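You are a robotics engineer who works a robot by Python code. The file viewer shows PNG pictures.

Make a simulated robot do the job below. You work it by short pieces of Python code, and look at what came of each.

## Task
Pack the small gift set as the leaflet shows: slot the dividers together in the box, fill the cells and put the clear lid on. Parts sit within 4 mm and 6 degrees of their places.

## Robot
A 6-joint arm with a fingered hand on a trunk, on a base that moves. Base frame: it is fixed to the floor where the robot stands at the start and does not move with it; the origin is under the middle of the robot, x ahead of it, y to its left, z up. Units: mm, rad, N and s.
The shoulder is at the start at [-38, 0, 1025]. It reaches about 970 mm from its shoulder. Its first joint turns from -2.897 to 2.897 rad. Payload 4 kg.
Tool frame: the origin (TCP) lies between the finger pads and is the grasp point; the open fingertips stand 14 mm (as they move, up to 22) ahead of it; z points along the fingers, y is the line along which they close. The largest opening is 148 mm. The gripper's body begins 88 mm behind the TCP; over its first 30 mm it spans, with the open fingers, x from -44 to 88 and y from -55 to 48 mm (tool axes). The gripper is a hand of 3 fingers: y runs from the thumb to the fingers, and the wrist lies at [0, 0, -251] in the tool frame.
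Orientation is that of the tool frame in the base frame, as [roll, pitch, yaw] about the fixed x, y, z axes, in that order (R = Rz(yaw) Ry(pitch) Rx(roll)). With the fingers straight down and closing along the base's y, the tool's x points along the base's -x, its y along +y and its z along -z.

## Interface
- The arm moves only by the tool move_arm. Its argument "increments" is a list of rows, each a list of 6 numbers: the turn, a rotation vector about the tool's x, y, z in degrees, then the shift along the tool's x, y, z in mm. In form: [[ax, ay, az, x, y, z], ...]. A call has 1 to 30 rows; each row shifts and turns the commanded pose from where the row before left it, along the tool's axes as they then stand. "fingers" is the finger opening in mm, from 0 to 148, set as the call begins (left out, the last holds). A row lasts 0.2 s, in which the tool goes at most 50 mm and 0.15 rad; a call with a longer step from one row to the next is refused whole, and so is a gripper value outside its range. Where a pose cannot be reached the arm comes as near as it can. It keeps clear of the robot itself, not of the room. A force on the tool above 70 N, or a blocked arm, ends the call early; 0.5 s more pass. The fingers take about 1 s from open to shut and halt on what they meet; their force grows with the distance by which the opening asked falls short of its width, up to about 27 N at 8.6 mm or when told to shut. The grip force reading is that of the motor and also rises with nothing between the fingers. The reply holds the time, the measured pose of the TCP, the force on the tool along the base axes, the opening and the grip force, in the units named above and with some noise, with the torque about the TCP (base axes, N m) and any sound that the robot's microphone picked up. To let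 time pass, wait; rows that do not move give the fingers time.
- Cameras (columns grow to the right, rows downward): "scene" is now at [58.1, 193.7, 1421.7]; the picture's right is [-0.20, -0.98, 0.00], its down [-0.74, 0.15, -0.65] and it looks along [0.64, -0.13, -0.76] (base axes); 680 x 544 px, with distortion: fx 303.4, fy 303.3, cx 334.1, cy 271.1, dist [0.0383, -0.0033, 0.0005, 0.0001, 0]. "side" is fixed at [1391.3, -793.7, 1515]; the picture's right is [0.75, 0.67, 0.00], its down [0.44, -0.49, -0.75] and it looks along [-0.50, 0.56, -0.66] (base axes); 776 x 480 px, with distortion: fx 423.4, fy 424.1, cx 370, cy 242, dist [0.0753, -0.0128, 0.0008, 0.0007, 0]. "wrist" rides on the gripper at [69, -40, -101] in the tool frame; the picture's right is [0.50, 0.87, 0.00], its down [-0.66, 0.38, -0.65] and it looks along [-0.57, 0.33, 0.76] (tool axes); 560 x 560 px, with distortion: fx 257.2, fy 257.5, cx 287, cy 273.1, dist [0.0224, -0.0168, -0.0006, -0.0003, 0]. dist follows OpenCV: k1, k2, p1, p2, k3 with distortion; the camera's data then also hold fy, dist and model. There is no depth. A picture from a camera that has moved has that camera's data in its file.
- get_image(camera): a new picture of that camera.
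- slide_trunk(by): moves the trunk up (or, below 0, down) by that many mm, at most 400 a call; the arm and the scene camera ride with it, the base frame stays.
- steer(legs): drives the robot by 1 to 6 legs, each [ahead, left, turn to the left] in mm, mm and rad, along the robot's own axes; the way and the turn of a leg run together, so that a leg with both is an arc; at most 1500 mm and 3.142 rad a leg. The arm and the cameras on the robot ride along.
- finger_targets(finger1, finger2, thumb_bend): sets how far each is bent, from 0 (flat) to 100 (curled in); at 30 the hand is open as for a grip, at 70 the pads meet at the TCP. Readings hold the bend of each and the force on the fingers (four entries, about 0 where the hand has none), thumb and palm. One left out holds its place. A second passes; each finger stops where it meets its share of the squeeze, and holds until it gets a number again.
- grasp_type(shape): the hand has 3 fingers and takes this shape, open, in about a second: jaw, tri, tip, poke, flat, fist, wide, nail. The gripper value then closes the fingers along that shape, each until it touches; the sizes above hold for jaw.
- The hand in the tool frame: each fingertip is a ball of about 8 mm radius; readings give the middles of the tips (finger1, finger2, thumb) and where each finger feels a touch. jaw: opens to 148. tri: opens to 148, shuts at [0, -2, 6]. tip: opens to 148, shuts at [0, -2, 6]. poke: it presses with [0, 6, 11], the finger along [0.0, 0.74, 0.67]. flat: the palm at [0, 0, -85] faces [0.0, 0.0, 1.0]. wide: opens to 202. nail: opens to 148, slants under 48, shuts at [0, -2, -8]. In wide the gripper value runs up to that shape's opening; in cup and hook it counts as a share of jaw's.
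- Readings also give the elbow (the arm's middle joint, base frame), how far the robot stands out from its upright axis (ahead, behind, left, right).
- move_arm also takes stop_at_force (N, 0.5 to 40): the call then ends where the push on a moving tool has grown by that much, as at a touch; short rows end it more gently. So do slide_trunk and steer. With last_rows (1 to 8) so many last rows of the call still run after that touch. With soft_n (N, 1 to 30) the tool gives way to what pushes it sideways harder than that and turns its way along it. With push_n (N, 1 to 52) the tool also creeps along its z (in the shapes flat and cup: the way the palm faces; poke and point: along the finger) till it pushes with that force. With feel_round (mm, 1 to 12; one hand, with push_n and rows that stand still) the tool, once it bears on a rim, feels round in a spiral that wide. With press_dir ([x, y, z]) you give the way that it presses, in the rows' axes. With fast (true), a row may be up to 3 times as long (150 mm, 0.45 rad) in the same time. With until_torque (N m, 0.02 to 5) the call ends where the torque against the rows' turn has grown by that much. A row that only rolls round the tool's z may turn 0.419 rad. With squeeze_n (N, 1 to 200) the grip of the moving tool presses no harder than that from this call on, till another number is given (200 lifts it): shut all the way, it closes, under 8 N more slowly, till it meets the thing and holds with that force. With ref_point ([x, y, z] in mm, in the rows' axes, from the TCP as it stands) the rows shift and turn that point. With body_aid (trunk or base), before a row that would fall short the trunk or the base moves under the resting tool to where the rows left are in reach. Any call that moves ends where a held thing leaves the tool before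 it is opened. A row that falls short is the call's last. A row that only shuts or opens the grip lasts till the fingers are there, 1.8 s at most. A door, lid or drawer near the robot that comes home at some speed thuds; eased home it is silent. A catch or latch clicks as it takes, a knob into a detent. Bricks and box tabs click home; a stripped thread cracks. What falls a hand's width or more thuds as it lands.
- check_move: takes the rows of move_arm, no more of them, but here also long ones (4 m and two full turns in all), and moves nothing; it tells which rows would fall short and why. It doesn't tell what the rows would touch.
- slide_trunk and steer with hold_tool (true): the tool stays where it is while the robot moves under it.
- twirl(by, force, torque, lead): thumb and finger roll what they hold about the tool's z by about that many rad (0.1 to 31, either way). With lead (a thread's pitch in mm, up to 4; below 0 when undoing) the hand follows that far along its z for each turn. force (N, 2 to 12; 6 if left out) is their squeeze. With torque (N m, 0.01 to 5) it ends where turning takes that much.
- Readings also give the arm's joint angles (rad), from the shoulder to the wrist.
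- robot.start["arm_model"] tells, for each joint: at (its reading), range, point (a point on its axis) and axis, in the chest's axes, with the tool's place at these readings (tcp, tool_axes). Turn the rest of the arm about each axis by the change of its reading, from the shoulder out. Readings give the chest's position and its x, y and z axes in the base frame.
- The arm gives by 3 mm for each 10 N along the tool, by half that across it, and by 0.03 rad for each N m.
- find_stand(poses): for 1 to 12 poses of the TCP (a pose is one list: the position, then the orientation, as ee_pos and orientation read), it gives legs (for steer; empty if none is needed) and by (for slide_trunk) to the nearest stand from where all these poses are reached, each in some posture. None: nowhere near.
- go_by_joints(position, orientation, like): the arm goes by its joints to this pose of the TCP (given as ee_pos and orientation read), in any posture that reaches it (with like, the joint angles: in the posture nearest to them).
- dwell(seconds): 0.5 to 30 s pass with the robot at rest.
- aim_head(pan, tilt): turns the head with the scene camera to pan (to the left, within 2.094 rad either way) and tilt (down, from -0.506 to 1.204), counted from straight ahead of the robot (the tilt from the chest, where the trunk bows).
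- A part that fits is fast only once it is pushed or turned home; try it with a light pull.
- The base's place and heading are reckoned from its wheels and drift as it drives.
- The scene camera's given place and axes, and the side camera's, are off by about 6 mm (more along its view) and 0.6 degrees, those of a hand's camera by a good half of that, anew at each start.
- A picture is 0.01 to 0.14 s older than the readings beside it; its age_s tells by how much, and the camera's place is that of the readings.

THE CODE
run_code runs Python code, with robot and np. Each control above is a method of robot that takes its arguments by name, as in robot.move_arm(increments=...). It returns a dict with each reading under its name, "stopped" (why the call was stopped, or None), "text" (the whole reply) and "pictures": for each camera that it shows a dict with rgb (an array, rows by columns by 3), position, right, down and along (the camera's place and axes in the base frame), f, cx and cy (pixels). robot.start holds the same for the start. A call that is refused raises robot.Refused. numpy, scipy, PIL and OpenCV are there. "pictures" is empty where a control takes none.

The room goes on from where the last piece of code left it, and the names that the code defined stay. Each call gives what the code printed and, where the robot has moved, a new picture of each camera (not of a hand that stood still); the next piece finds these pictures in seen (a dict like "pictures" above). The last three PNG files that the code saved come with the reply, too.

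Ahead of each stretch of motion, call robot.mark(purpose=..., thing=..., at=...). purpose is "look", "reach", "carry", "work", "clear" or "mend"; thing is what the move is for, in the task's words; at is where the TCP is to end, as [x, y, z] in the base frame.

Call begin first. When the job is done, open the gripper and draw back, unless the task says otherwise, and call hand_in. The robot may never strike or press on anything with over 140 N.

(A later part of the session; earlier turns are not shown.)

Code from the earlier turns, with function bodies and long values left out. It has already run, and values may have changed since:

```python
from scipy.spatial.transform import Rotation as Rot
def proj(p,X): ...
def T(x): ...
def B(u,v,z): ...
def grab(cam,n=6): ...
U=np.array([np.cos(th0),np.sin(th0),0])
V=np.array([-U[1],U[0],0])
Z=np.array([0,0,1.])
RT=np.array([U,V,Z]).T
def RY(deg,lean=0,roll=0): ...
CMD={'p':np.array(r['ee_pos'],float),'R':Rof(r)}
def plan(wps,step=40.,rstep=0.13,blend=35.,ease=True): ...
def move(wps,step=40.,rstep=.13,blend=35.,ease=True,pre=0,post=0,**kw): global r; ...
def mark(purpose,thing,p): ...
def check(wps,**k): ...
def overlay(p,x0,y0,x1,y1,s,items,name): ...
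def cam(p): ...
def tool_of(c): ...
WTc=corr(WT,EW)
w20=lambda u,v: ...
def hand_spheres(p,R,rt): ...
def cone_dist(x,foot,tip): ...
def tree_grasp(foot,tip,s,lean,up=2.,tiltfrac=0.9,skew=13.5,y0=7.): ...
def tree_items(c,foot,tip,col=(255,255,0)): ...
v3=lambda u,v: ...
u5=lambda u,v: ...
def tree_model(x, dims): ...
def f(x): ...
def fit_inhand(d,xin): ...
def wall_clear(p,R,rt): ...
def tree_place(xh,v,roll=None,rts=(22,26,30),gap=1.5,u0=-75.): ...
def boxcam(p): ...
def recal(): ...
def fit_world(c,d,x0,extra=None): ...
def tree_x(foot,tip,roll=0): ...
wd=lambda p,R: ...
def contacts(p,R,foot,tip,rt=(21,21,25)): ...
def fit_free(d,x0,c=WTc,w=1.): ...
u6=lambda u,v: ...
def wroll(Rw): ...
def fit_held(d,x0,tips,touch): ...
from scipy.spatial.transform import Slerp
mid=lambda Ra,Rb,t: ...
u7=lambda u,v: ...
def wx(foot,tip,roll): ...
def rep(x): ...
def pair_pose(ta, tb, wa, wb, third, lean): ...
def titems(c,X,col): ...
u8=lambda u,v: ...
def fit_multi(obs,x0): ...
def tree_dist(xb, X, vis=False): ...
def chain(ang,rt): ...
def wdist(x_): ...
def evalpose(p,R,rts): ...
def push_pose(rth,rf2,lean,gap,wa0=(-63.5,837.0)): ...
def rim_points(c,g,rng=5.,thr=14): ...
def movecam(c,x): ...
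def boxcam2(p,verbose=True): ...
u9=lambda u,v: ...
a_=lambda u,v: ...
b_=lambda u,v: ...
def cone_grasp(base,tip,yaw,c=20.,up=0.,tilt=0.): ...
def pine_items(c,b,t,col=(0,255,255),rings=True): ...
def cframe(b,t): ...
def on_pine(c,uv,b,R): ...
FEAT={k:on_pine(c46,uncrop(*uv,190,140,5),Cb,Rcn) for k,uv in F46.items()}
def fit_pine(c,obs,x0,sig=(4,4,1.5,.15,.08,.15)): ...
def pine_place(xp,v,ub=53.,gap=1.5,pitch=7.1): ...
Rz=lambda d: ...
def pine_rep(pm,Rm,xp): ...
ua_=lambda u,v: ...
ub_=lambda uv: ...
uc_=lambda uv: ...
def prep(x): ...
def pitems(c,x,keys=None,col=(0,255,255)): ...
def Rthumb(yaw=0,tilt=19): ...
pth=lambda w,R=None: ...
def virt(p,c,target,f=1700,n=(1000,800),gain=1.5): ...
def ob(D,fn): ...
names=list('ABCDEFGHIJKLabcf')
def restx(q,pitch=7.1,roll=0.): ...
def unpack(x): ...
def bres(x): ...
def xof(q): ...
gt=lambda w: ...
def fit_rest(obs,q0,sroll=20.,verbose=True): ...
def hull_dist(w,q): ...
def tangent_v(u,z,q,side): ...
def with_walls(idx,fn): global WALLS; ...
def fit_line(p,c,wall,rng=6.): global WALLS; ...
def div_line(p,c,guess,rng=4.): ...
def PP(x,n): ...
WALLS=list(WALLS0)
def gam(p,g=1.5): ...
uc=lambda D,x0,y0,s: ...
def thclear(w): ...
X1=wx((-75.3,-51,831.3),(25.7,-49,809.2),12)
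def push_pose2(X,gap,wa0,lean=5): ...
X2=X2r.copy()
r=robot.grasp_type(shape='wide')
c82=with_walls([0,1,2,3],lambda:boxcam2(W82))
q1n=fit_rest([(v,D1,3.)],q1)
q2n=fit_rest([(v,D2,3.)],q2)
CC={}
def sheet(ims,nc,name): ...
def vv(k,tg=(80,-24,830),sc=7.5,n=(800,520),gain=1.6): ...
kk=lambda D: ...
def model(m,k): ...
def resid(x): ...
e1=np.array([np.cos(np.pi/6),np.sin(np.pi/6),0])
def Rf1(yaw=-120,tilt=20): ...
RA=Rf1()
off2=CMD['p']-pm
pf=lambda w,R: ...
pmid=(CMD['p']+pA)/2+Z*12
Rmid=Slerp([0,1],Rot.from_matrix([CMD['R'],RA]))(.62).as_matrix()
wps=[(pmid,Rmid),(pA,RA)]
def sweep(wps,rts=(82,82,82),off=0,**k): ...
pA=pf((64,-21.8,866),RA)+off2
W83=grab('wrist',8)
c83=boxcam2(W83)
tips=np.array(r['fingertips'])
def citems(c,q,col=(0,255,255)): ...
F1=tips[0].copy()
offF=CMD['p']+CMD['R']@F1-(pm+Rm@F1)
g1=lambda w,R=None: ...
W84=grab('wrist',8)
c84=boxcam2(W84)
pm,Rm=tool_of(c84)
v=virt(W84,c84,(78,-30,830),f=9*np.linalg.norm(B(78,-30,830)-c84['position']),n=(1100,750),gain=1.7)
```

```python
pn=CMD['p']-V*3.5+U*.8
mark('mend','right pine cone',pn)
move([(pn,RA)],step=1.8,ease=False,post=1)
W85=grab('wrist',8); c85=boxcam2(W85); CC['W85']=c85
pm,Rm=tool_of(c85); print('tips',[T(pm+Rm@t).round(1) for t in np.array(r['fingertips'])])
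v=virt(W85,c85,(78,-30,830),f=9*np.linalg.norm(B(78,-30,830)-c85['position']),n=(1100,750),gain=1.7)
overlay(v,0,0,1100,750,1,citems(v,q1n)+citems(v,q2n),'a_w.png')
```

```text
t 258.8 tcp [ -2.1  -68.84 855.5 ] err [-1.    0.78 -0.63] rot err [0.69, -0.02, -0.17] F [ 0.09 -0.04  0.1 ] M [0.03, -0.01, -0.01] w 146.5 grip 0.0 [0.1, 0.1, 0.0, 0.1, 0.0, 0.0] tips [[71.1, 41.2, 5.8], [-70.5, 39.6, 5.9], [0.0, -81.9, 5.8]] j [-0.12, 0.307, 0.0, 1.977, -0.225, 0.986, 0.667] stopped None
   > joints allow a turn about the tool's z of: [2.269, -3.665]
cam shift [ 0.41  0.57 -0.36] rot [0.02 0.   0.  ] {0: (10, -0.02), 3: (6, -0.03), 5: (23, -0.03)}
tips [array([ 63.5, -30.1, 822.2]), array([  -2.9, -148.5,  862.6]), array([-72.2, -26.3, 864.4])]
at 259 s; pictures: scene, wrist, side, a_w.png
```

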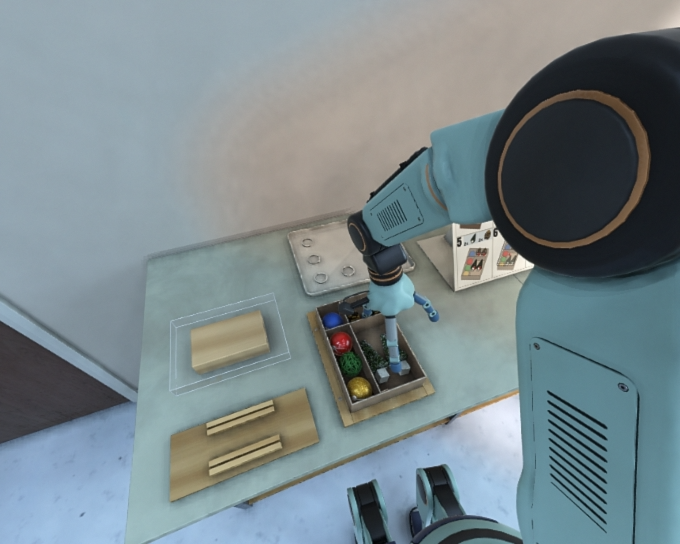

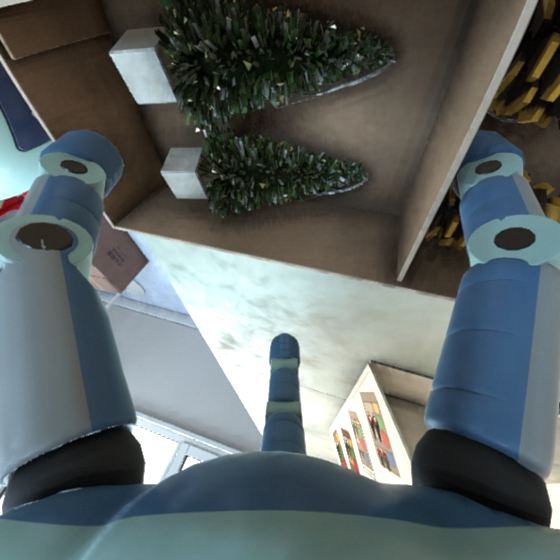

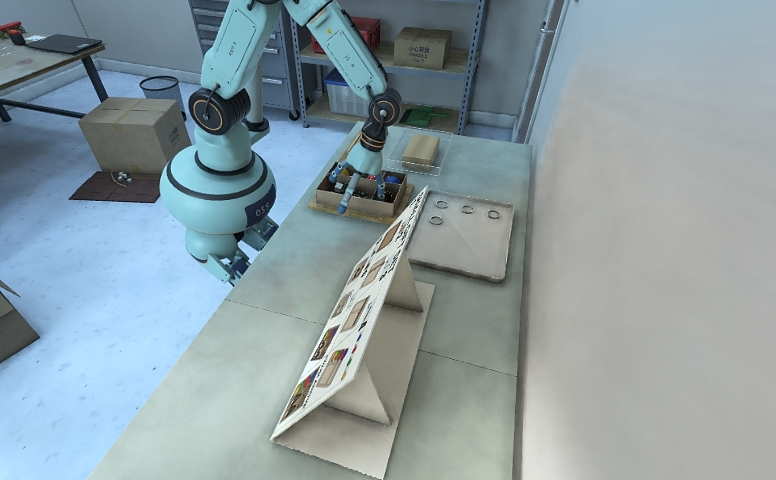

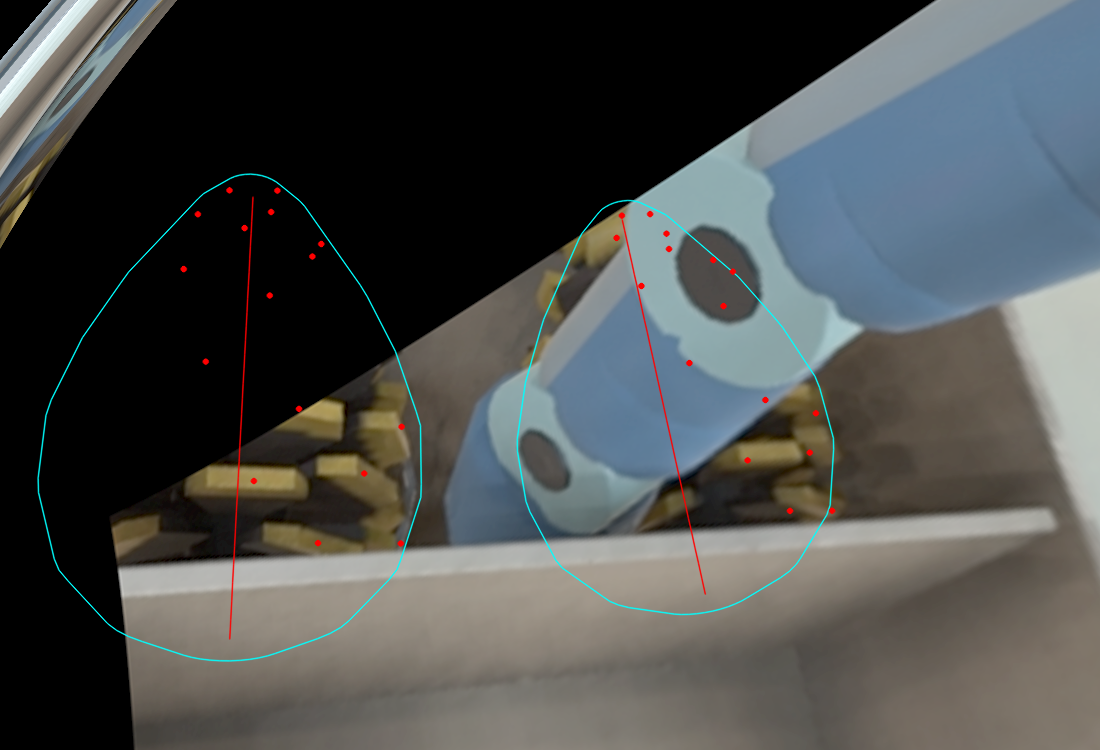

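```python
q2n=np.array([53.8,-50.2,822.7,-2.4,0,0]); TH_=np.array(r['fingertips'][2]); F1=np.array(r['fingertips'][0])
def poseB(wf,vth,zth,lean):
    L=np.linalg.norm(F1-TH_); wf=np.array(wf,float); du=np.sqrt(L*L-(vth-wf[1])**2-(zth-wf[2])**2)
    return pair_pose(F1,TH_,wf,(wf[0]-du,vth,zth),None,lean)
def camat(p,R):
    c=dict(WTc); c['position']=p+R@WTc['position']
    for k in ('right','down','along'): c[k]=R@WTc[k]
    return c
for lean in (-12,-6,0,6,12):
    p_,R_=poseB((69.5,2,845),10.6,851.5,lean); c=camat(p_,R_); x_=xof(q1n); Rq_=Rot.from_rotvec(x_[3:]).as_matrix()
    print(lean,T(p_).round(),T(c['position']).round(),[proj(c,x_[:3]+Rq_@FEAT[k])[0].round().tolist() for k in 'LJC'],evalpose(p_,R_,(82,82,82)),T(p_+R_@TH_).round(1))
```

```text
-12 [ -4. -35. 845.] [  6.  17. 956.] [[444.0, 155.0], [477.0, 143.0], [513.0, 162.0]] {'f1': [6.9, 66.7, 50.2, 48.1, 836.3], 'f2': [27.5, 45.0, 90.0, 90.2, 814.0], 'th': [-1.3, 44.0, 8.1, 4.9, 842.8]} [-72.2  10.6 851.5]
-6 [ -4. -35. 850.] [  7.  29. 954.] [[445.0, 153.0], [479.0, 141.0], [514.0, 158.0]] {'f1': [7.1, 66.7, 50.3, 48.1, 836.3], 'f2': [28.7, 48.6, 92.9, 93.1, 826.7], 'th': [-1.3, 44.0, 8.4, 4.9, 842.8]} [-72.2  10.6 851.5]
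0 [ -4. -35. 854.] [  7.  40. 951.] [[446.0, 150.0], [481.0, 139.0], [516.0, 153.0]] {'f1': [7.2, 66.7, 50.5, 48.1, 836.3], 'f2': [30.2, 53.1, 95.8, 96.0, 839.6], 'th': [-1.3, 43.9, 8.7, 4.9, 842.8]} [-72.2  10.6 851.5]
6 [ -4. -34. 858.] [  8.  50. 947.] [[447.0, 148.0], [483.0, 137.0], [518.0, 149.0]] {'f1': [7.2, 66.7, 50.5, 48.1, 836.3], 'f2': [31.9, 58.2, 98.7, 99.0, 852.4], 'th': [-1.3, 43.9, 9.0, 4.9, 842.8]} [-72.2  10.6 851.5]
12 [ -3. -33. 862.] [  8.  60. 942.] [[449.0, 146.0], [485.0, 135.0], [521.0, 144.0]] {'f1': [7.3, 66.7, 50.6, 48.1, 836.3], 'f2': [34.4, 63.7, 101.6, 101.9, 865.1], 'th': [-1.3, 43.9, 9.2, 4.9, 842.8]} [-72.2  10.6 851.5]
at 259 s; pictures: none, as the robot has not moved
```

```python
offF=CMD['p']+CMD['R']@F1-(pm+Rm@F1); dR=CMD['R']@Rm.T; print(RT.T@offF,np.degrees(RT.T@Rot.from_matrix(dR).as_rotvec()))
pB,RB=poseB((69.5,-6,852),6.5,861,-3)
cm=lambda p,R:(p+R@F1+offF-dR@R@F1,dR@R)
wps=[(g1((64,-26,826)),RA),(g1((65,-23,851)),RA),cm(pB,RB)]
sweep(wps,off=offF,step=14,blend=6)
mark('mend','left pine cone',wps[-1][0])
move(wps,step=14,blend=6,post=1)
W86=grab('wrist',8); c86=boxcam2(W86); CC['W86']=c86
pm,Rm=tool_of(c86); print('tips',[T(pm+Rm@t).round(1) for t in np.array(r['fingertips'])])
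v=virt(W86,c86,(78,-24,830),f=9*np.linalg.norm(B(78,-24,830)-c86['position']),n=(1100,750),gain=1.7)
overlay(v,0,0,1100,750,1,citems(v,q1n)+citems(v,q2n),'a_w.png')
```

```text
[ 0.65 -2.    0.38] [-0.83 -0.01  0.29]
[ -1. -66. 860.] {'f1': (3.3, 817.6), 'f2': (61.4, 859.6), 'th': (25.6, 859.6)}
[  0. -64. 874.] {'f1': (3.9, 831.8), 'f2': (65.1, 873.9), 'th': (33.8, 873.9)}
[ -0. -61. 882.] {'f1': (4.9, 841.7), 'f2': (65.0, 880.1), 'th': (38.6, 880.7)}
[ -2. -53. 873.] {'f1': (7.2, 842.6), 'f2': (52.5, 864.9), 'th': (26.4, 868.7)}
[ -3. -46. 864.] {'f1': (8.4, 843.1), 'f2': (41.1, 848.8), 'th': (10.8, 856.3)}
[ -4. -43. 861.] {'f1': (8.4, 843.3), 'f2': (37.3, 843.1), 'th': (5.6, 852.1)}
t 260.4 tcp [ -3.99 -41.56 862.6 ] err [-0.09  1.51  1.58] rot err [0.27, -0.04, -0.2] F [0.12 0.5  0.5 ] M [-0.01, 0.0, 0.03] w 146.5 grip 0.1 [0.0, 0.1, 0.1, 0.0, 0.0, 0.0] tips [[71.1, 41.2, 5.8], [-70.6, 39.4, 6.3], [0.0, -81.9, 5.8]] j [-0.052, 0.15, 0.0, 2.171, 0.051, 0.696, 0.487] stopped None
   > joints allow a turn about the tool's z of: [2.443, -3.491]
cam shift [-0.29 -1.43 -0.46] rot [ 0.22 -0.05  0.01] {0: (8, -0.14), 3: (9, -0.09), 4: (36, 0.02), 5: (31, -0.04)}
tips [array([ 69.9,  -6.5, 853.2]), array([ -12.9, -121.4,  851. ]), array([-71.5,   5.7, 861.8])]
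at 260 s; pictures: scene, wrist, side, a_w.png
```

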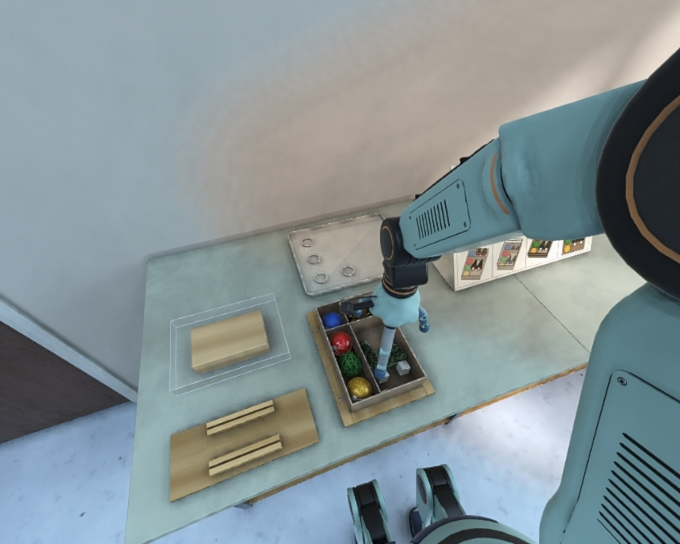

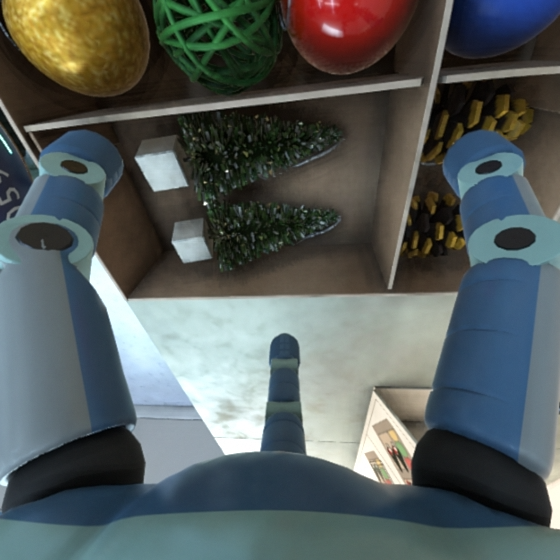

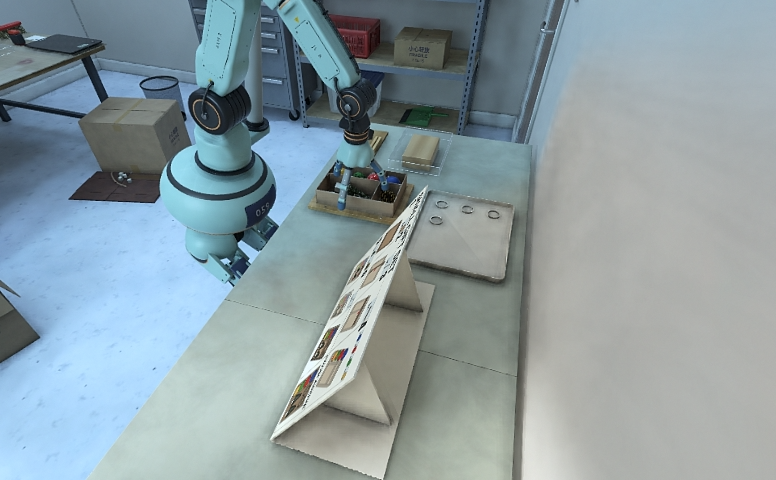

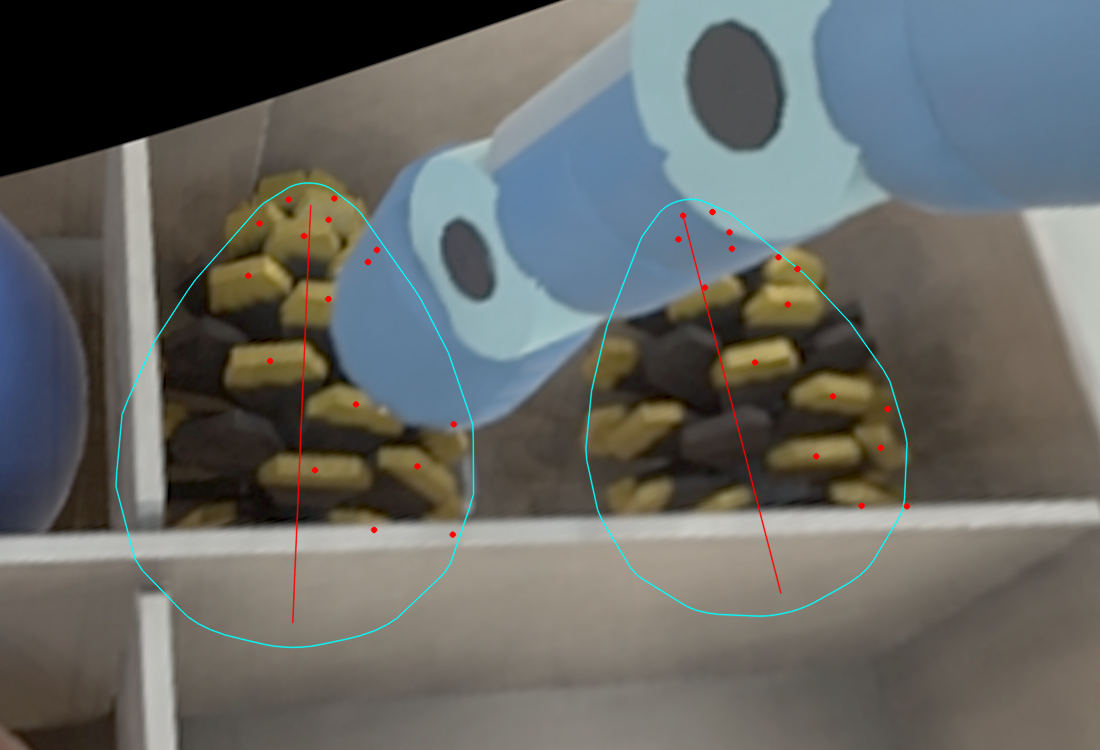

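```python
offF=CMD['p']+CMD['R']@F1-(pm+Rm@F1); dR=CMD['R']@Rm.T; print(RT.T@offF,np.degrees(RT.T@Rot.from_matrix(dR).as_rotvec()))
a_=cm(*poseB((69.5,-6,846.5),9.0,855.5,-3)); b_=cm(*poseB((69.5,-6,839.5),9.6,849,-3))
mark('mend','left pine cone',b_[0])
move([a_],step=4,ease=False)
move([b_],step=.9,ease=False,stop_at_force=1.5)
print(r['text'][:200])
W87=grab('wrist',6); c87=with_walls([0,1,2,3,5],lambda:boxcam2(W87)); CC['W87']=c87
pm,Rm=tool_of(c87); print('tips',[T(pm+Rm@t).round(1) for t in np.array(r['fingertips'])]); div_line(W87,c87,(19,21.5),4.)
v=virt(W87,c87,(78,-24,830),f=9*np.linalg.norm(B(78,-24,830)-c87['position']),n=(1100,750),gain=1.7)
overlay(v,0,0,1100,750,1,citems(v,q1n)+citems(v,q2n),'a_w.png')
```

```text
[ 0.24 -1.55 -0.87] [-0.69  0.15  0.12]
t 261.3 tcp [ -4.46 -40.9  854.4 ] err [0.53 0.19 0.01] rot err [0.24, 0.15, -0.28] F [ 0.1  -0.27 -0.2 ] M [0.0, 0.0, -0.02] w 146.5 grip 0.0 [0.0, 0.1, 0.0, 0.0, 0.0, 0.0] tips [[71.1, 41.2, 5.8], [-70.6, 39.4, 6.3], [0.0, -81.9, 5.8]] j [-0.054, 0.164, 0.0, 2.176, 0.056, 0.681, 0.506] stopped None
   > joints allow a turn about the tool's z of: [2.443, -3.491]
t 263.2 tcp [ -6.32 -39.93 852.1 ] err [-1.22  0.84  4.47] rot err [0.05, -0.28, -0.03] F [ 0.2  -0.75  1.  ] M [0.03, -0.03, -0.03] w 146.5 grip 0.0 [0.9, 0.0, 0.1, 0.1, 0.0, 0.1] tips [[71.1, 41.2, 5.8], [-70.6, 39.4, 6.3], [0.0, -81.9, 5.8]] j [-0.052, 0.169, 0.0, 2.185, 0.059, 0.665, 0.503] stopped stopped in row 7: the force on the tool changed by as much as was asked; the commanded pose now lies on the row's line, as far along as the tool got
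   > touch: [[73.6, 42.1, 11.5], -, -]
   > joints allow a turn about the tool's z of: [2.443, -3.491]
   > stopped in row 7: the force on the tool changed by as much as was asked; the commanded pose now lies on the row's line, as far along as the tool got
t: 263.2
ee_pos: [722.3, -98.3, 852.1]
orientation: [-3.066, -0.004, 1.367]
ft_force: [0.5, -0.6, 1.0]
ft_torque: [0.04, -0.01, -0.03]
width: 146.5
finger_force: 0.0
shape: wide
bend: [30.0, 30.0, 31.
cam shift [-0.63 -1.61 -0.17] rot [ 0.79 -0.26  0.37] {0: (10, 0.02), 3: (4, 0.05), 4: (31, -0.02)}
tips [array([ 68.5,  -6.4, 842. ]), array([ -16.3, -119.9,  838.6]), array([-72.6,   8.1, 851. ])]
divider n 34 u -93.0 75.0 front 18.0 mid 20.0 slot 20.9 back 22.0 deg 1.07
at 264 s; pictures: scene, wrist, side, a_w.png
```

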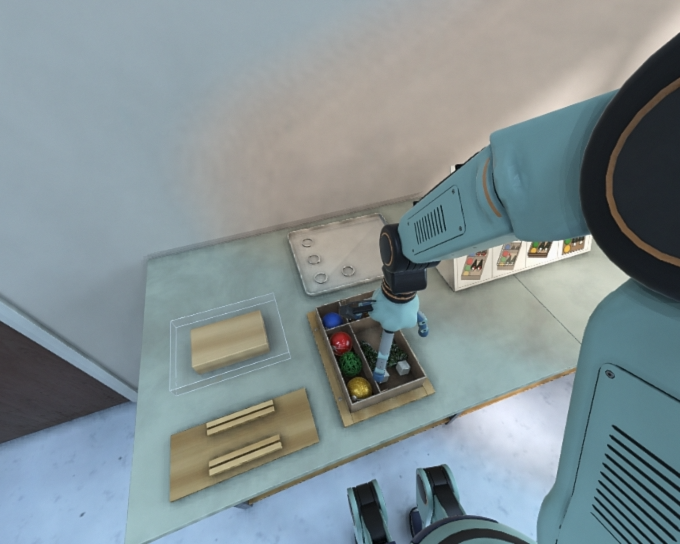

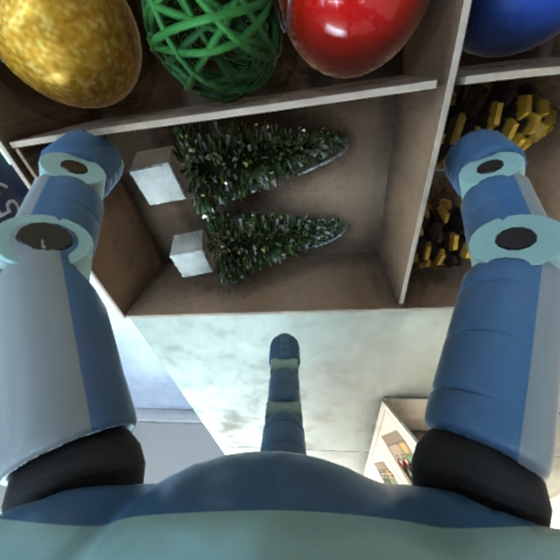

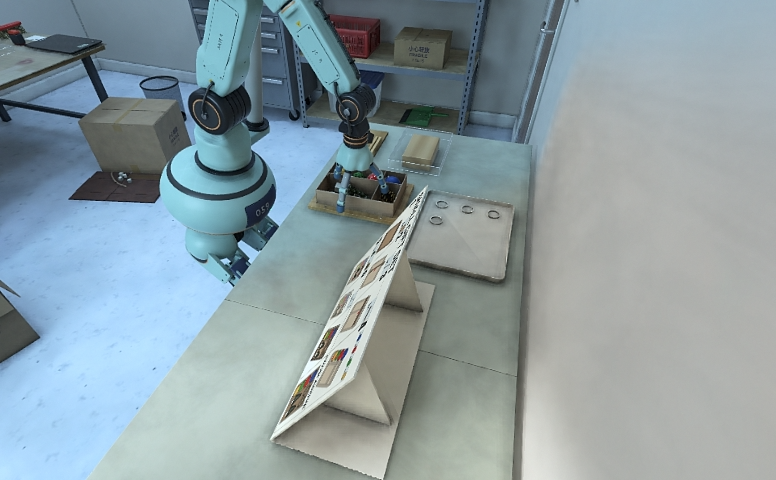

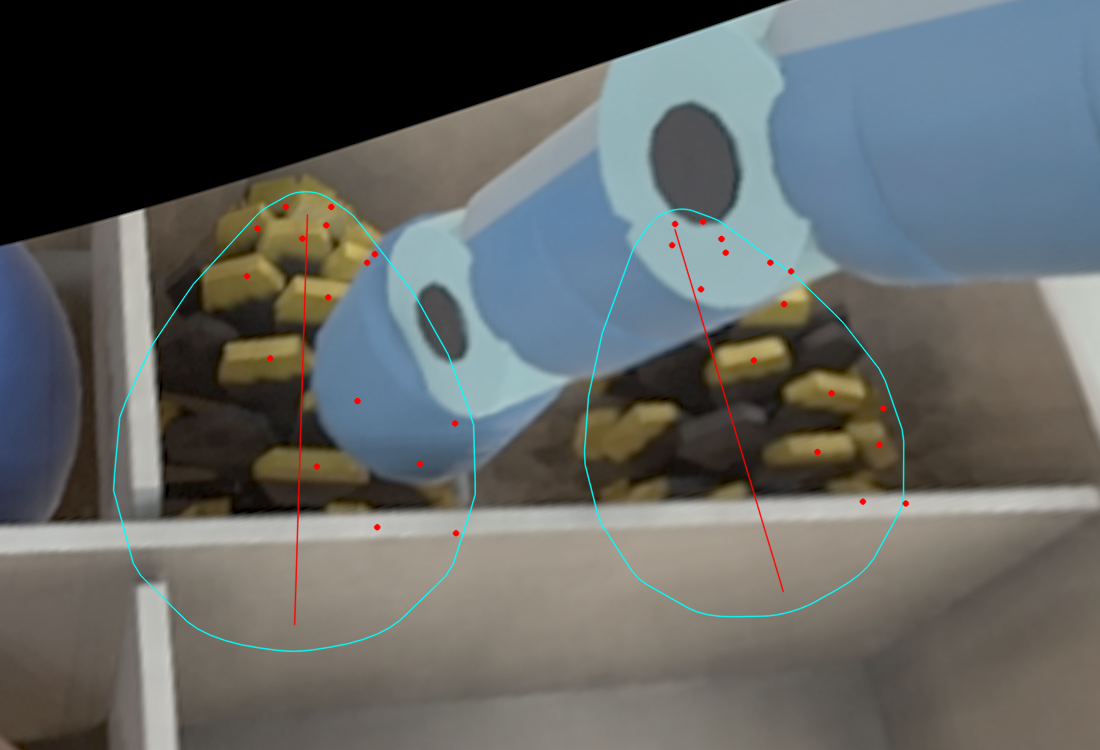

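```python
def two(pm,Rm,wf,vth,zth):
    A,Bt=pm+Rm@F1,pm+Rm@TH_; L=np.linalg.norm(A-Bt); wf=np.array(wf,float); du=np.sqrt(L*L-(vth-wf[1])**2-(zth-wf[2])**2)
    A2,B2=B(*wf),B(wf[0]-du,vth,zth); a=(A-Bt)/L; b=(A2-B2)/L; ax=np.cross(a,b); R=Rot.from_rotvec(ax/max(np.linalg.norm(ax),1e-9)*np.arcsin(np.linalg.norm(ax))).as_matrix()@Rm
    p=A2-R@F1; Q=CMD['R']@Rm.T
    return CMD['p']+Q@(p-pm),Q@R
wps=[two(pm,Rm,(68.5,-3.4,842.4),10.5,851),two(pm,Rm,(68.5,1.5,843.3),10.7,851),two(pm,Rm,(68.5,7.0,843.8),10.7,851)]
mark('mend','left pine cone',wps[-1][0])
move(wps,step=.75,rstep=.008,blend=1,ease=False,push_n=2)
print(r['text'][:120])
W88=grab('wrist',6); c88=with_walls([0,1,2,3,5],lambda:boxcam2(W88)); CC['W88']=c88
pm,Rm=tool_of(c88); print('tips',[T(pm+Rm@t).round(1) for t in np.array(r['fingertips'])]); div_line(W88,c88,(19,21.5),4.)
v=virt(W88,c88,(78,-24,830),f=9*np.linalg.norm(B(78,-24,830)-c88['position']),n=(1100,750),gain=1.7)
overlay(v,0,0,1100,750,1,citems(v,q1n)+citems(v,q2n),'a_w.png')
```

```text
t 267.0 tcp [ -2.72 -31.14 849.8 ] err [ 0.9   1.02 -2.86] rot err [0.22, -0.05, -0.22] F [-1.1  -0.48  0.7 ] M [0.03, -0.11, -0.04] w 146.7 grip 0.1 [1.6, 0.0, 0.0, 0.0, 0.1, 0.1] tips [[71.1, 41.2, 5.8], [-70.6, 39.4, 6.3], [0.0, -81.9, 5.8]] j [-0.077, 0.173, 0.0, 2.185, 0.054, 0.651, 0.457] stopped None
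   > touch: [[73.4, 44.2, 11.9], -, -]
   > joints allow a turn about the tool's z of: [2.443, -3.491]
t: 267.0
ee_pos: [721.9, -88.8, 849.8]
orientation: [-3.072, -0.017, 1.439]
ft_force: [-0.8, -0.9, 0.7]
ft_torque: [0.07
cam shift [ 0.23  0.32 -0.25] rot [-0.11  0.01 -0.46] {0: (12, -0.04), 3: (4, 0.0), 4: (35, -0.01)}
tips [array([ 68.3,   6.6, 841.9]), array([ -10. , -111.5,  839.2]), array([-73.5,  13.3, 849.3])]
divider n 34 u -93.0 80.0 front 22.9 mid 22.0 slot 21.7 back 21.2 deg -0.45
at 268 s; pictures: scene, wrist, side, a_w.png
```

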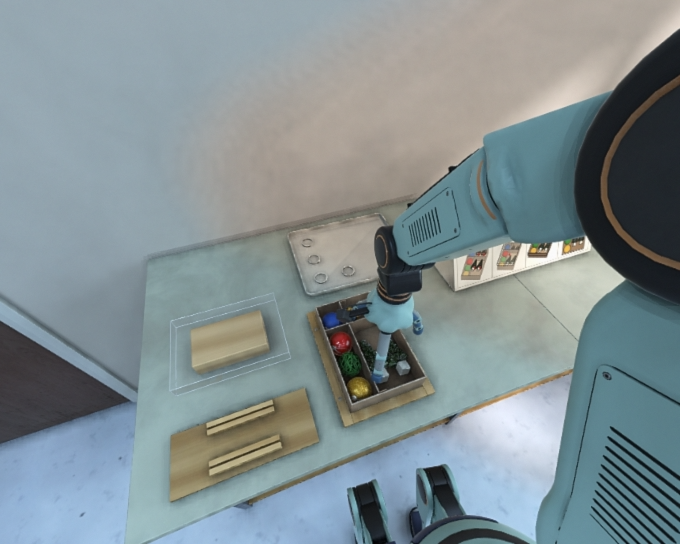

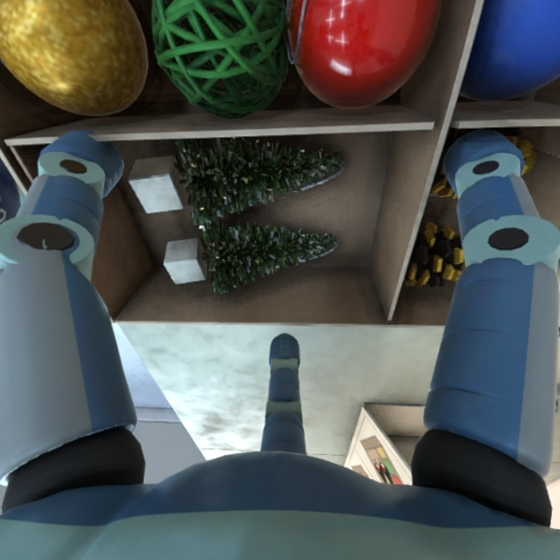

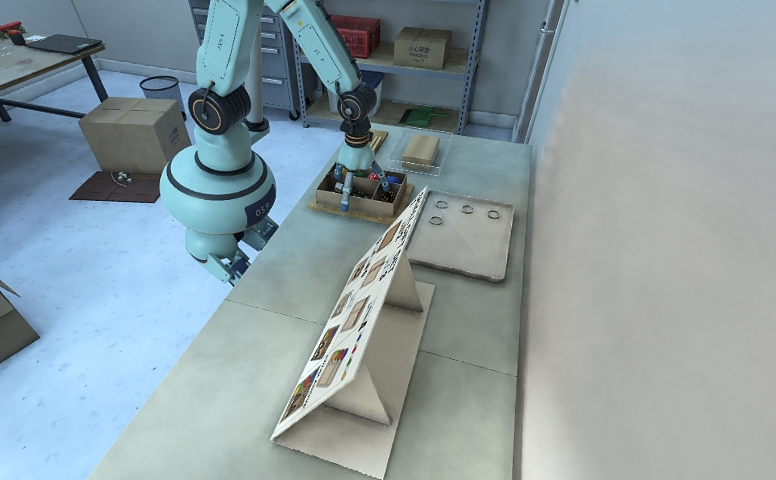

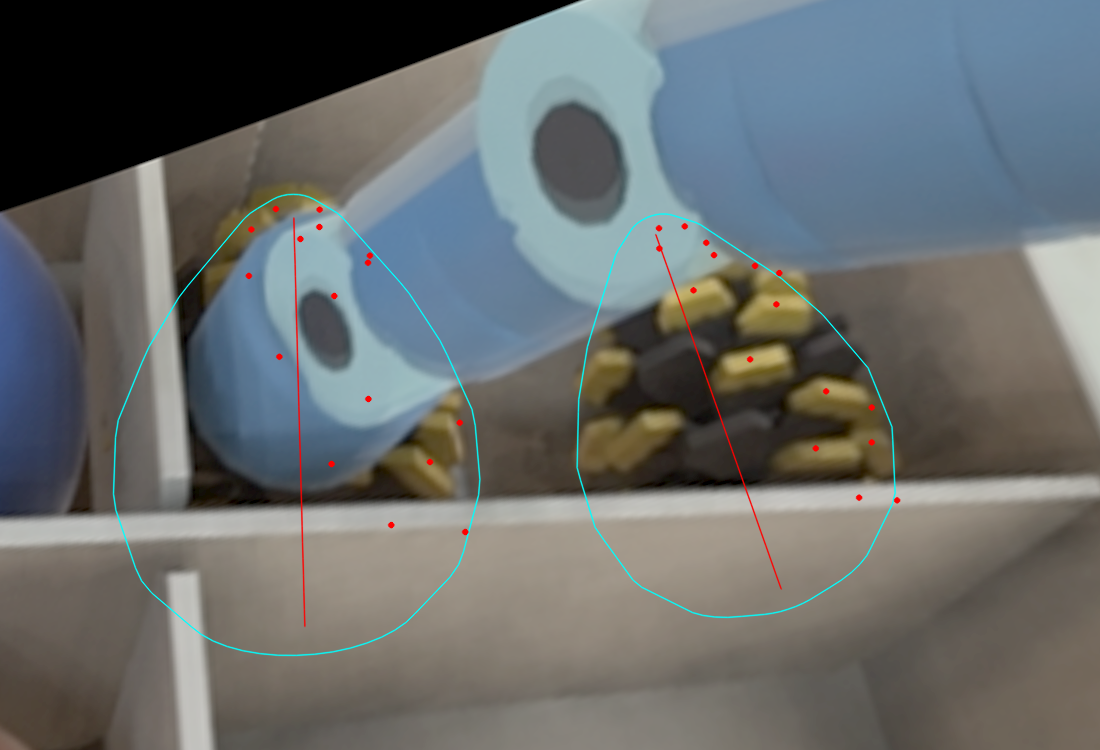

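```python
r=robot.dwell(seconds=1.0); print(r['text']); print(RT.T@np.array(r['ft_force']),RT.T@np.array(r['ft_torque']))
W89=grab('wrist',6); c89=with_walls([0,1,2,3,5],lambda:boxcam2(W89)); CC['W89']=c89
pm,Rm=tool_of(c89); print('tips',[T(pm+Rm@t).round(1) for t in np.array(r['fingertips'])]); div_line(W89,c89,(21,21.5),4.)
overlay(W89,0,60,560,340,2.5,[('line',proj(c89,[B(*(np.array(a)+t*(np.array(b)-np.array(a))),z) for t in np.linspace(0,1,12)]),(0,255,255)) for a,b,z in WALLS]+titems(c89,X2,(255,0,0))+titems(c89,X1,(255,255,0)),'a_w.png')
```

```text
t: 272.2
ee_pos: [721.8, -89.0, 849.7]
orientation: [-3.069, -0.019, 1.438]
ft_force: [-0.3, 0.1, 1.9]
mean force: [0.03, -0.41, 1.98]
ft_torque: [0.11, -0.13, 0.01]
width: 147.2
finger_force: 0.1
shape: wide
bend: [30.0, 30.0, 30.0]
finger forces: [1.9, 0.1, 0.0, 0.0, 0.1, 0.1]
fingertips: [[71.1, 41.2, 5.8], [-70.6, 39.4, 6.3], [0.0, -81.9, 5.8]]
touch: [[73.3, 44.3, 12.1], -, -]
joint angles: [-0.072, 0.175, 0.0, 2.183, 0.063, 0.653, 0.447]
elbow: [530.1, -179.7, 1361.3]
trunk travel left (down, up): [-178.0, 139.0]
robot x, y, heading: [406.5, -225.5, 0.295]
stands out: [418.0, 313.0, 348.0, 260.0]
chest position: [343.4, -245.4, 1032.1]
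chest axes: [[0.9401, 0.2854, -0.1865], [-0.2905, 0.9569, 0.0], [0.1784, 0.0541, 0.9825]]
head pan, tilt: [-0.202, 0.86]
stops so far: 1
[-0.23  0.22  1.9 ] [ 0.05 -0.16  0.01]
cam shift [ 0.35 -0.15  0.37] rot [-0.13  0.02 -0.59] {0: (12, -0.04), 3: (4, 0.04), 4: (34, -0.02)}
tips [array([ 68.1,   6.1, 841.4]), array([ -10.4, -111.8,  838.3]), array([-73.7,  13. , 849.4])]
divider n 34 u -93.0 80.0 front 22.7 mid 21.6 slot 21.2 back 20.6 deg -0.55
at 273 s; pictures: scene, wrist, side, a_w.png
```

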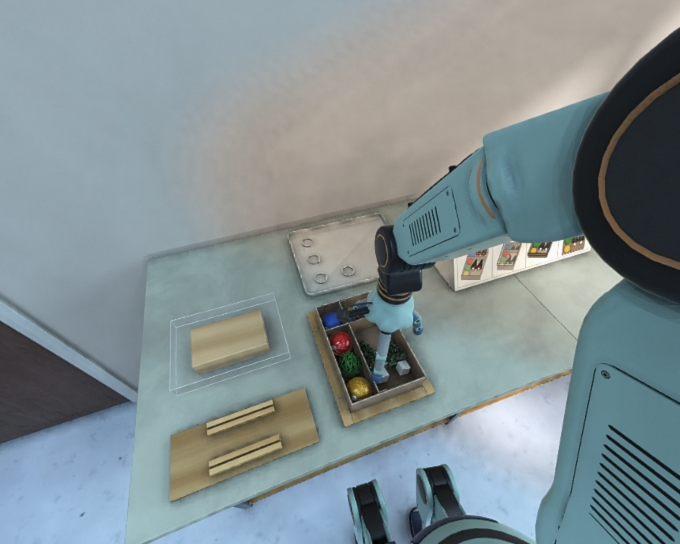

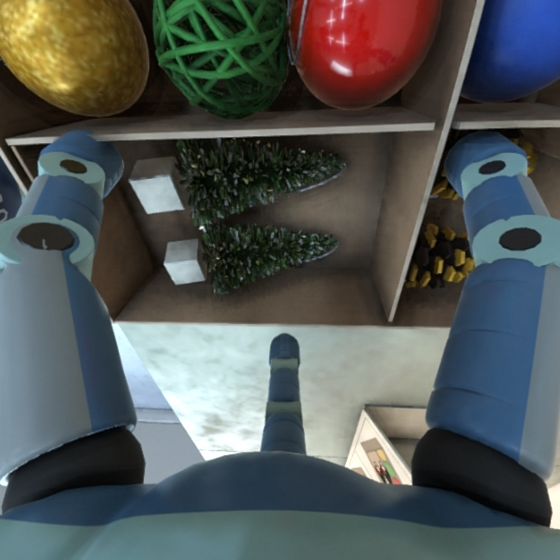

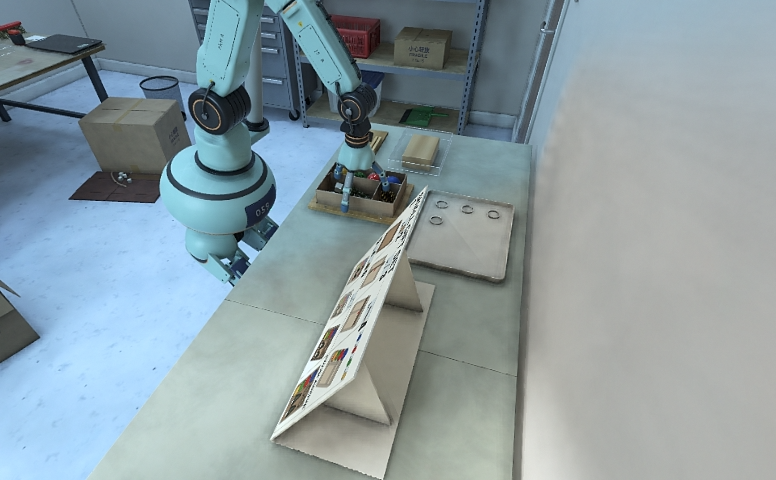

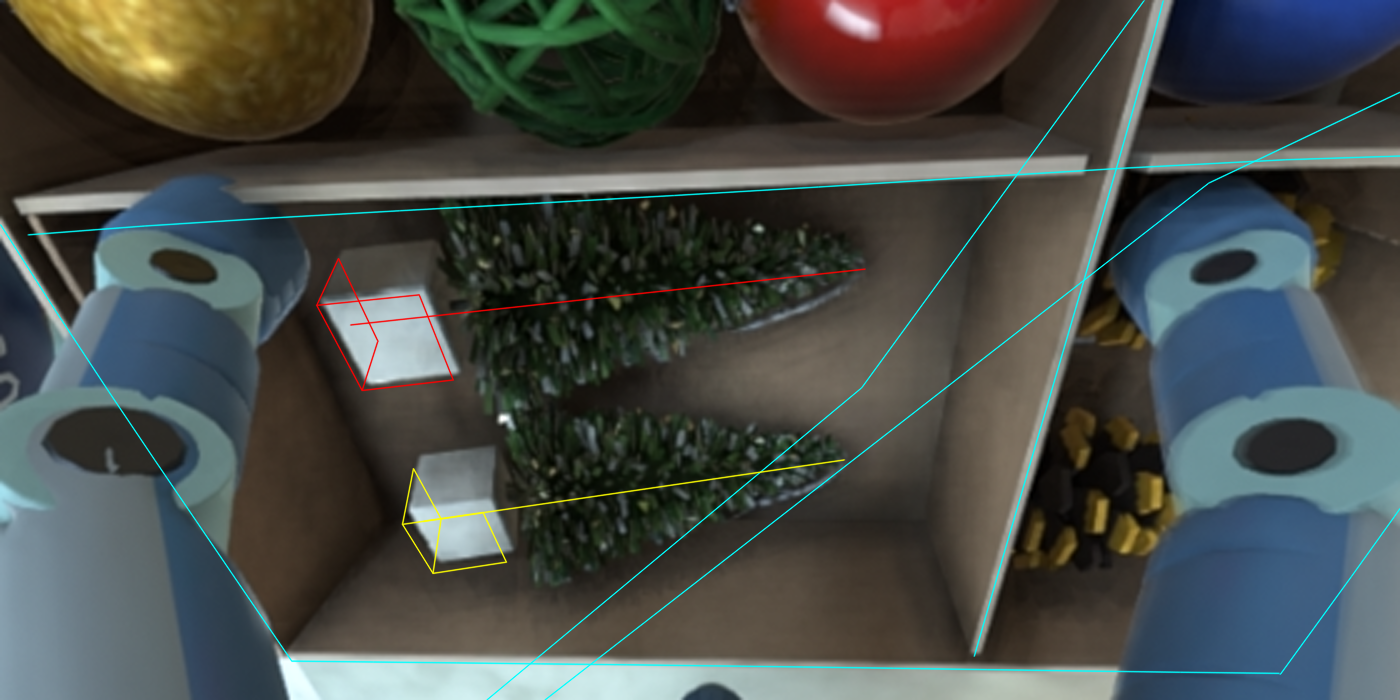

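```python
x86=np.r_[RT@np.array([-.29,-1.43,-.46]),RT@np.radians([.22,-.05,.01])]
c89b=movecam(cam(W89),x86); pm,Rm=tool_of(c89b); print('tips',[T(pm+Rm@t).round(1) for t in np.array(r['fingertips'])]); div_line(W89,c89b,(21,21.5),4.)
overlay(W89,0,60,560,340,2.5,[('line',proj(c89b,[B(*(np.array(a)+t*(np.array(b)-np.array(a))),z) for t in np.linspace(0,1,12)]),(0,255,255)) for a,b,z in [WALLS[i] for i in (0,3,4,5)]]+titems(c89b,X2,(255,0,0))+titems(c89b,X1,(255,255,0)),'a_w.png')
```

```text
tips [array([ 67.9,   6.2, 840.5]), array([  -9.3, -112.6,  836.5]), array([-73.9,  11.5, 848.3])]
divider n 34 u -93.0 80.0 front 21.0 mid 21.1 slot 21.1 back 21.2 deg 0.06
at 273 s; pictures: a_w.png
```

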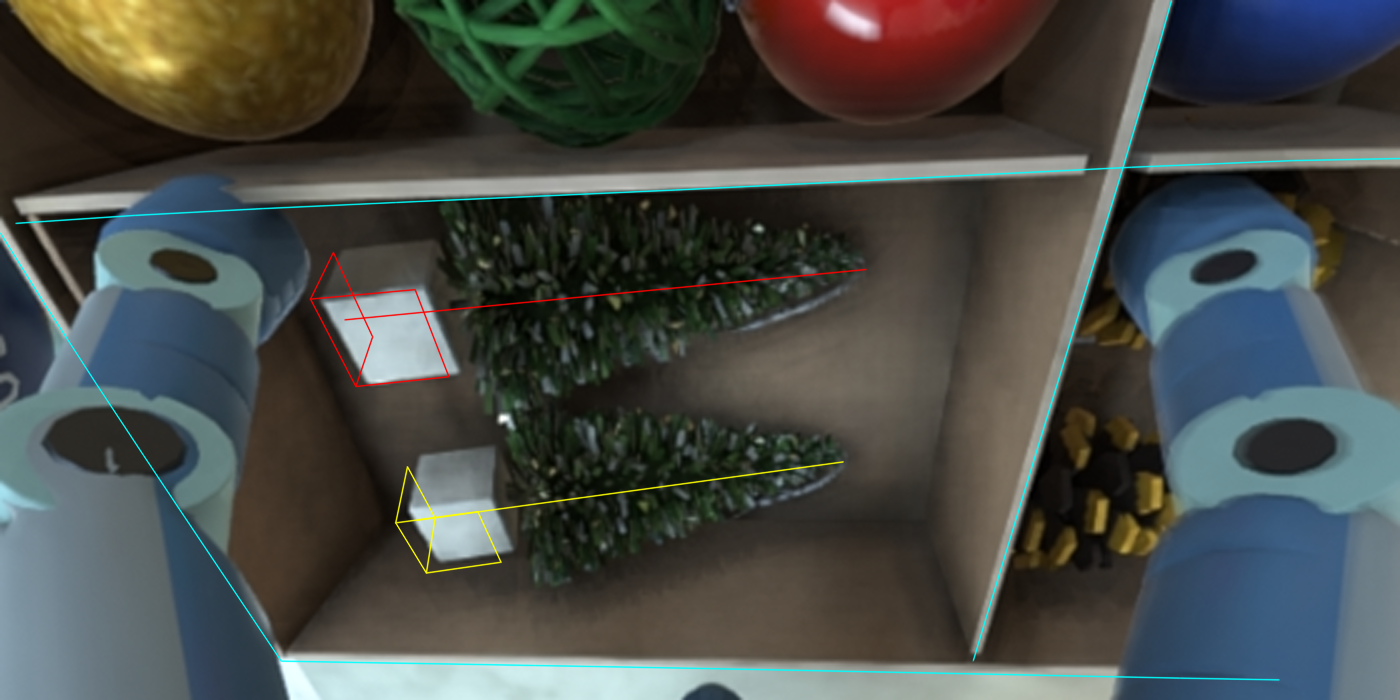

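```python
pa,Ra=tool_of(c89); pm=(pm+pa)/2; Rm=mid(Rm,Ra,.5); print([T(pm+Rm@t).round(1) for t in (F1,TH_)])
wps=[two(pm,Rm,(68.5,5,848),10.5,852),two(pm,Rm,(77,-23,850),10.3,852),two(pm,Rm,(78,-24.3,836),10.3,852),two(pm,Rm,(78,-24.3,818.5),10.6,851.5)]
Q=CMD['R']@Rm.T
for p_,R_ in wps: print(evalpose(pm+Q.T@(p_-CMD['p']),Q.T@R_,(82,82,82)))
mark('mend','left pine cone',wps[-1][0])
move(wps,step=5,rstep=.05,blend=2,stop_at_force=4)
W90=grab('wrist',6); c90=with_walls([0,1,2,3,5],lambda:boxcam2(W90)); CC['W90']=c90
pm,Rm=tool_of(c90); print('tips',[T(pm+Rm@t).round(1) for t in np.array(r['fingertips'])]); div_line(W90,c90,(21,21.5),4.)
v=virt(W90,c90,(78,-24,830),f=9*np.linalg.norm(B(78,-24,830)-c90['position']),n=(1100,750),gain=1.7)
overlay(v,0,0,1100,750,1,citems(v,q1n)+citems(v,q2n),'a_w.png')
```

```text
[array([ 68. ,   6.2, 841. ]), array([-73.8,  12.2, 848.8])]
{'f1': [6.1, 69.5, 52.0, 49.6, 839.3], 'f2': [28.6, 50.3, 93.7, 93.9, 834.1], 'th': [-1.2, 44.5, 9.0, 5.4, 843.3]}
{'f1': [15.1, 61.5, 61.7, 59.6, 841.3], 'f2': [39.5, 57.0, 100.9, 101.2, 836.0], 'th': [-0.8, 40.7, 10.8, 6.8, 843.3]}
{'f1': [15.0, 55.3, 55.4, 53.7, 827.3], 'f2': [38.4, 55.9, 100.3, 100.7, 830.3], 'th': [-0.8, 40.3, 10.7, 7.3, 843.3]}
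{'f1': [15.2, 50.7, 49.6, 48.7, 809.9], 'f2': [36.3, 54.6, 99.4, 99.8, 823.0], 'th': [-1.1, 40.0, 8.6, 6.3, 842.8]}
t 275.6 tcp [  3.02 -47.64 840.  ] err [-0.65 -1.61 -1.23] rot err [0.05, 0.45, 0.02] F [-0.44 -0.24 -0.2 ] M [0.0, 0.01, 0.0] w 146.1 grip 0.0 [0.0, 0.0, 0.0, 0.1, 0.0, 0.0] tips [[70.8, 39.2, 6.3], [-70.6, 39.4, 6.3], [0.0, -81.9, 5.8]] j [-0.031, 0.298, 0.0, 2.023, 0.063, 0.866, 0.627] stopped None
   > joints allow a turn about the tool's z of: [2.269, -3.491]
cam shift [-1.   -2.62 -0.95] rot [ 0.35  0.07 -0.12] {0: (12, 0.07), 3: (10, -0.15), 4: (27, -0.02)}
tips [array([ 76.2, -23.5, 817.6]), array([ -21.4, -124.9,  831. ]), array([-55.9,   9.6, 851.3])]
divider n 25 u -88.0 36.0 front 20.5 mid 20.2 slot 20.0 back 19.8 deg -0.21
at 276 s; pictures: scene, wrist, side, a_w.png
```

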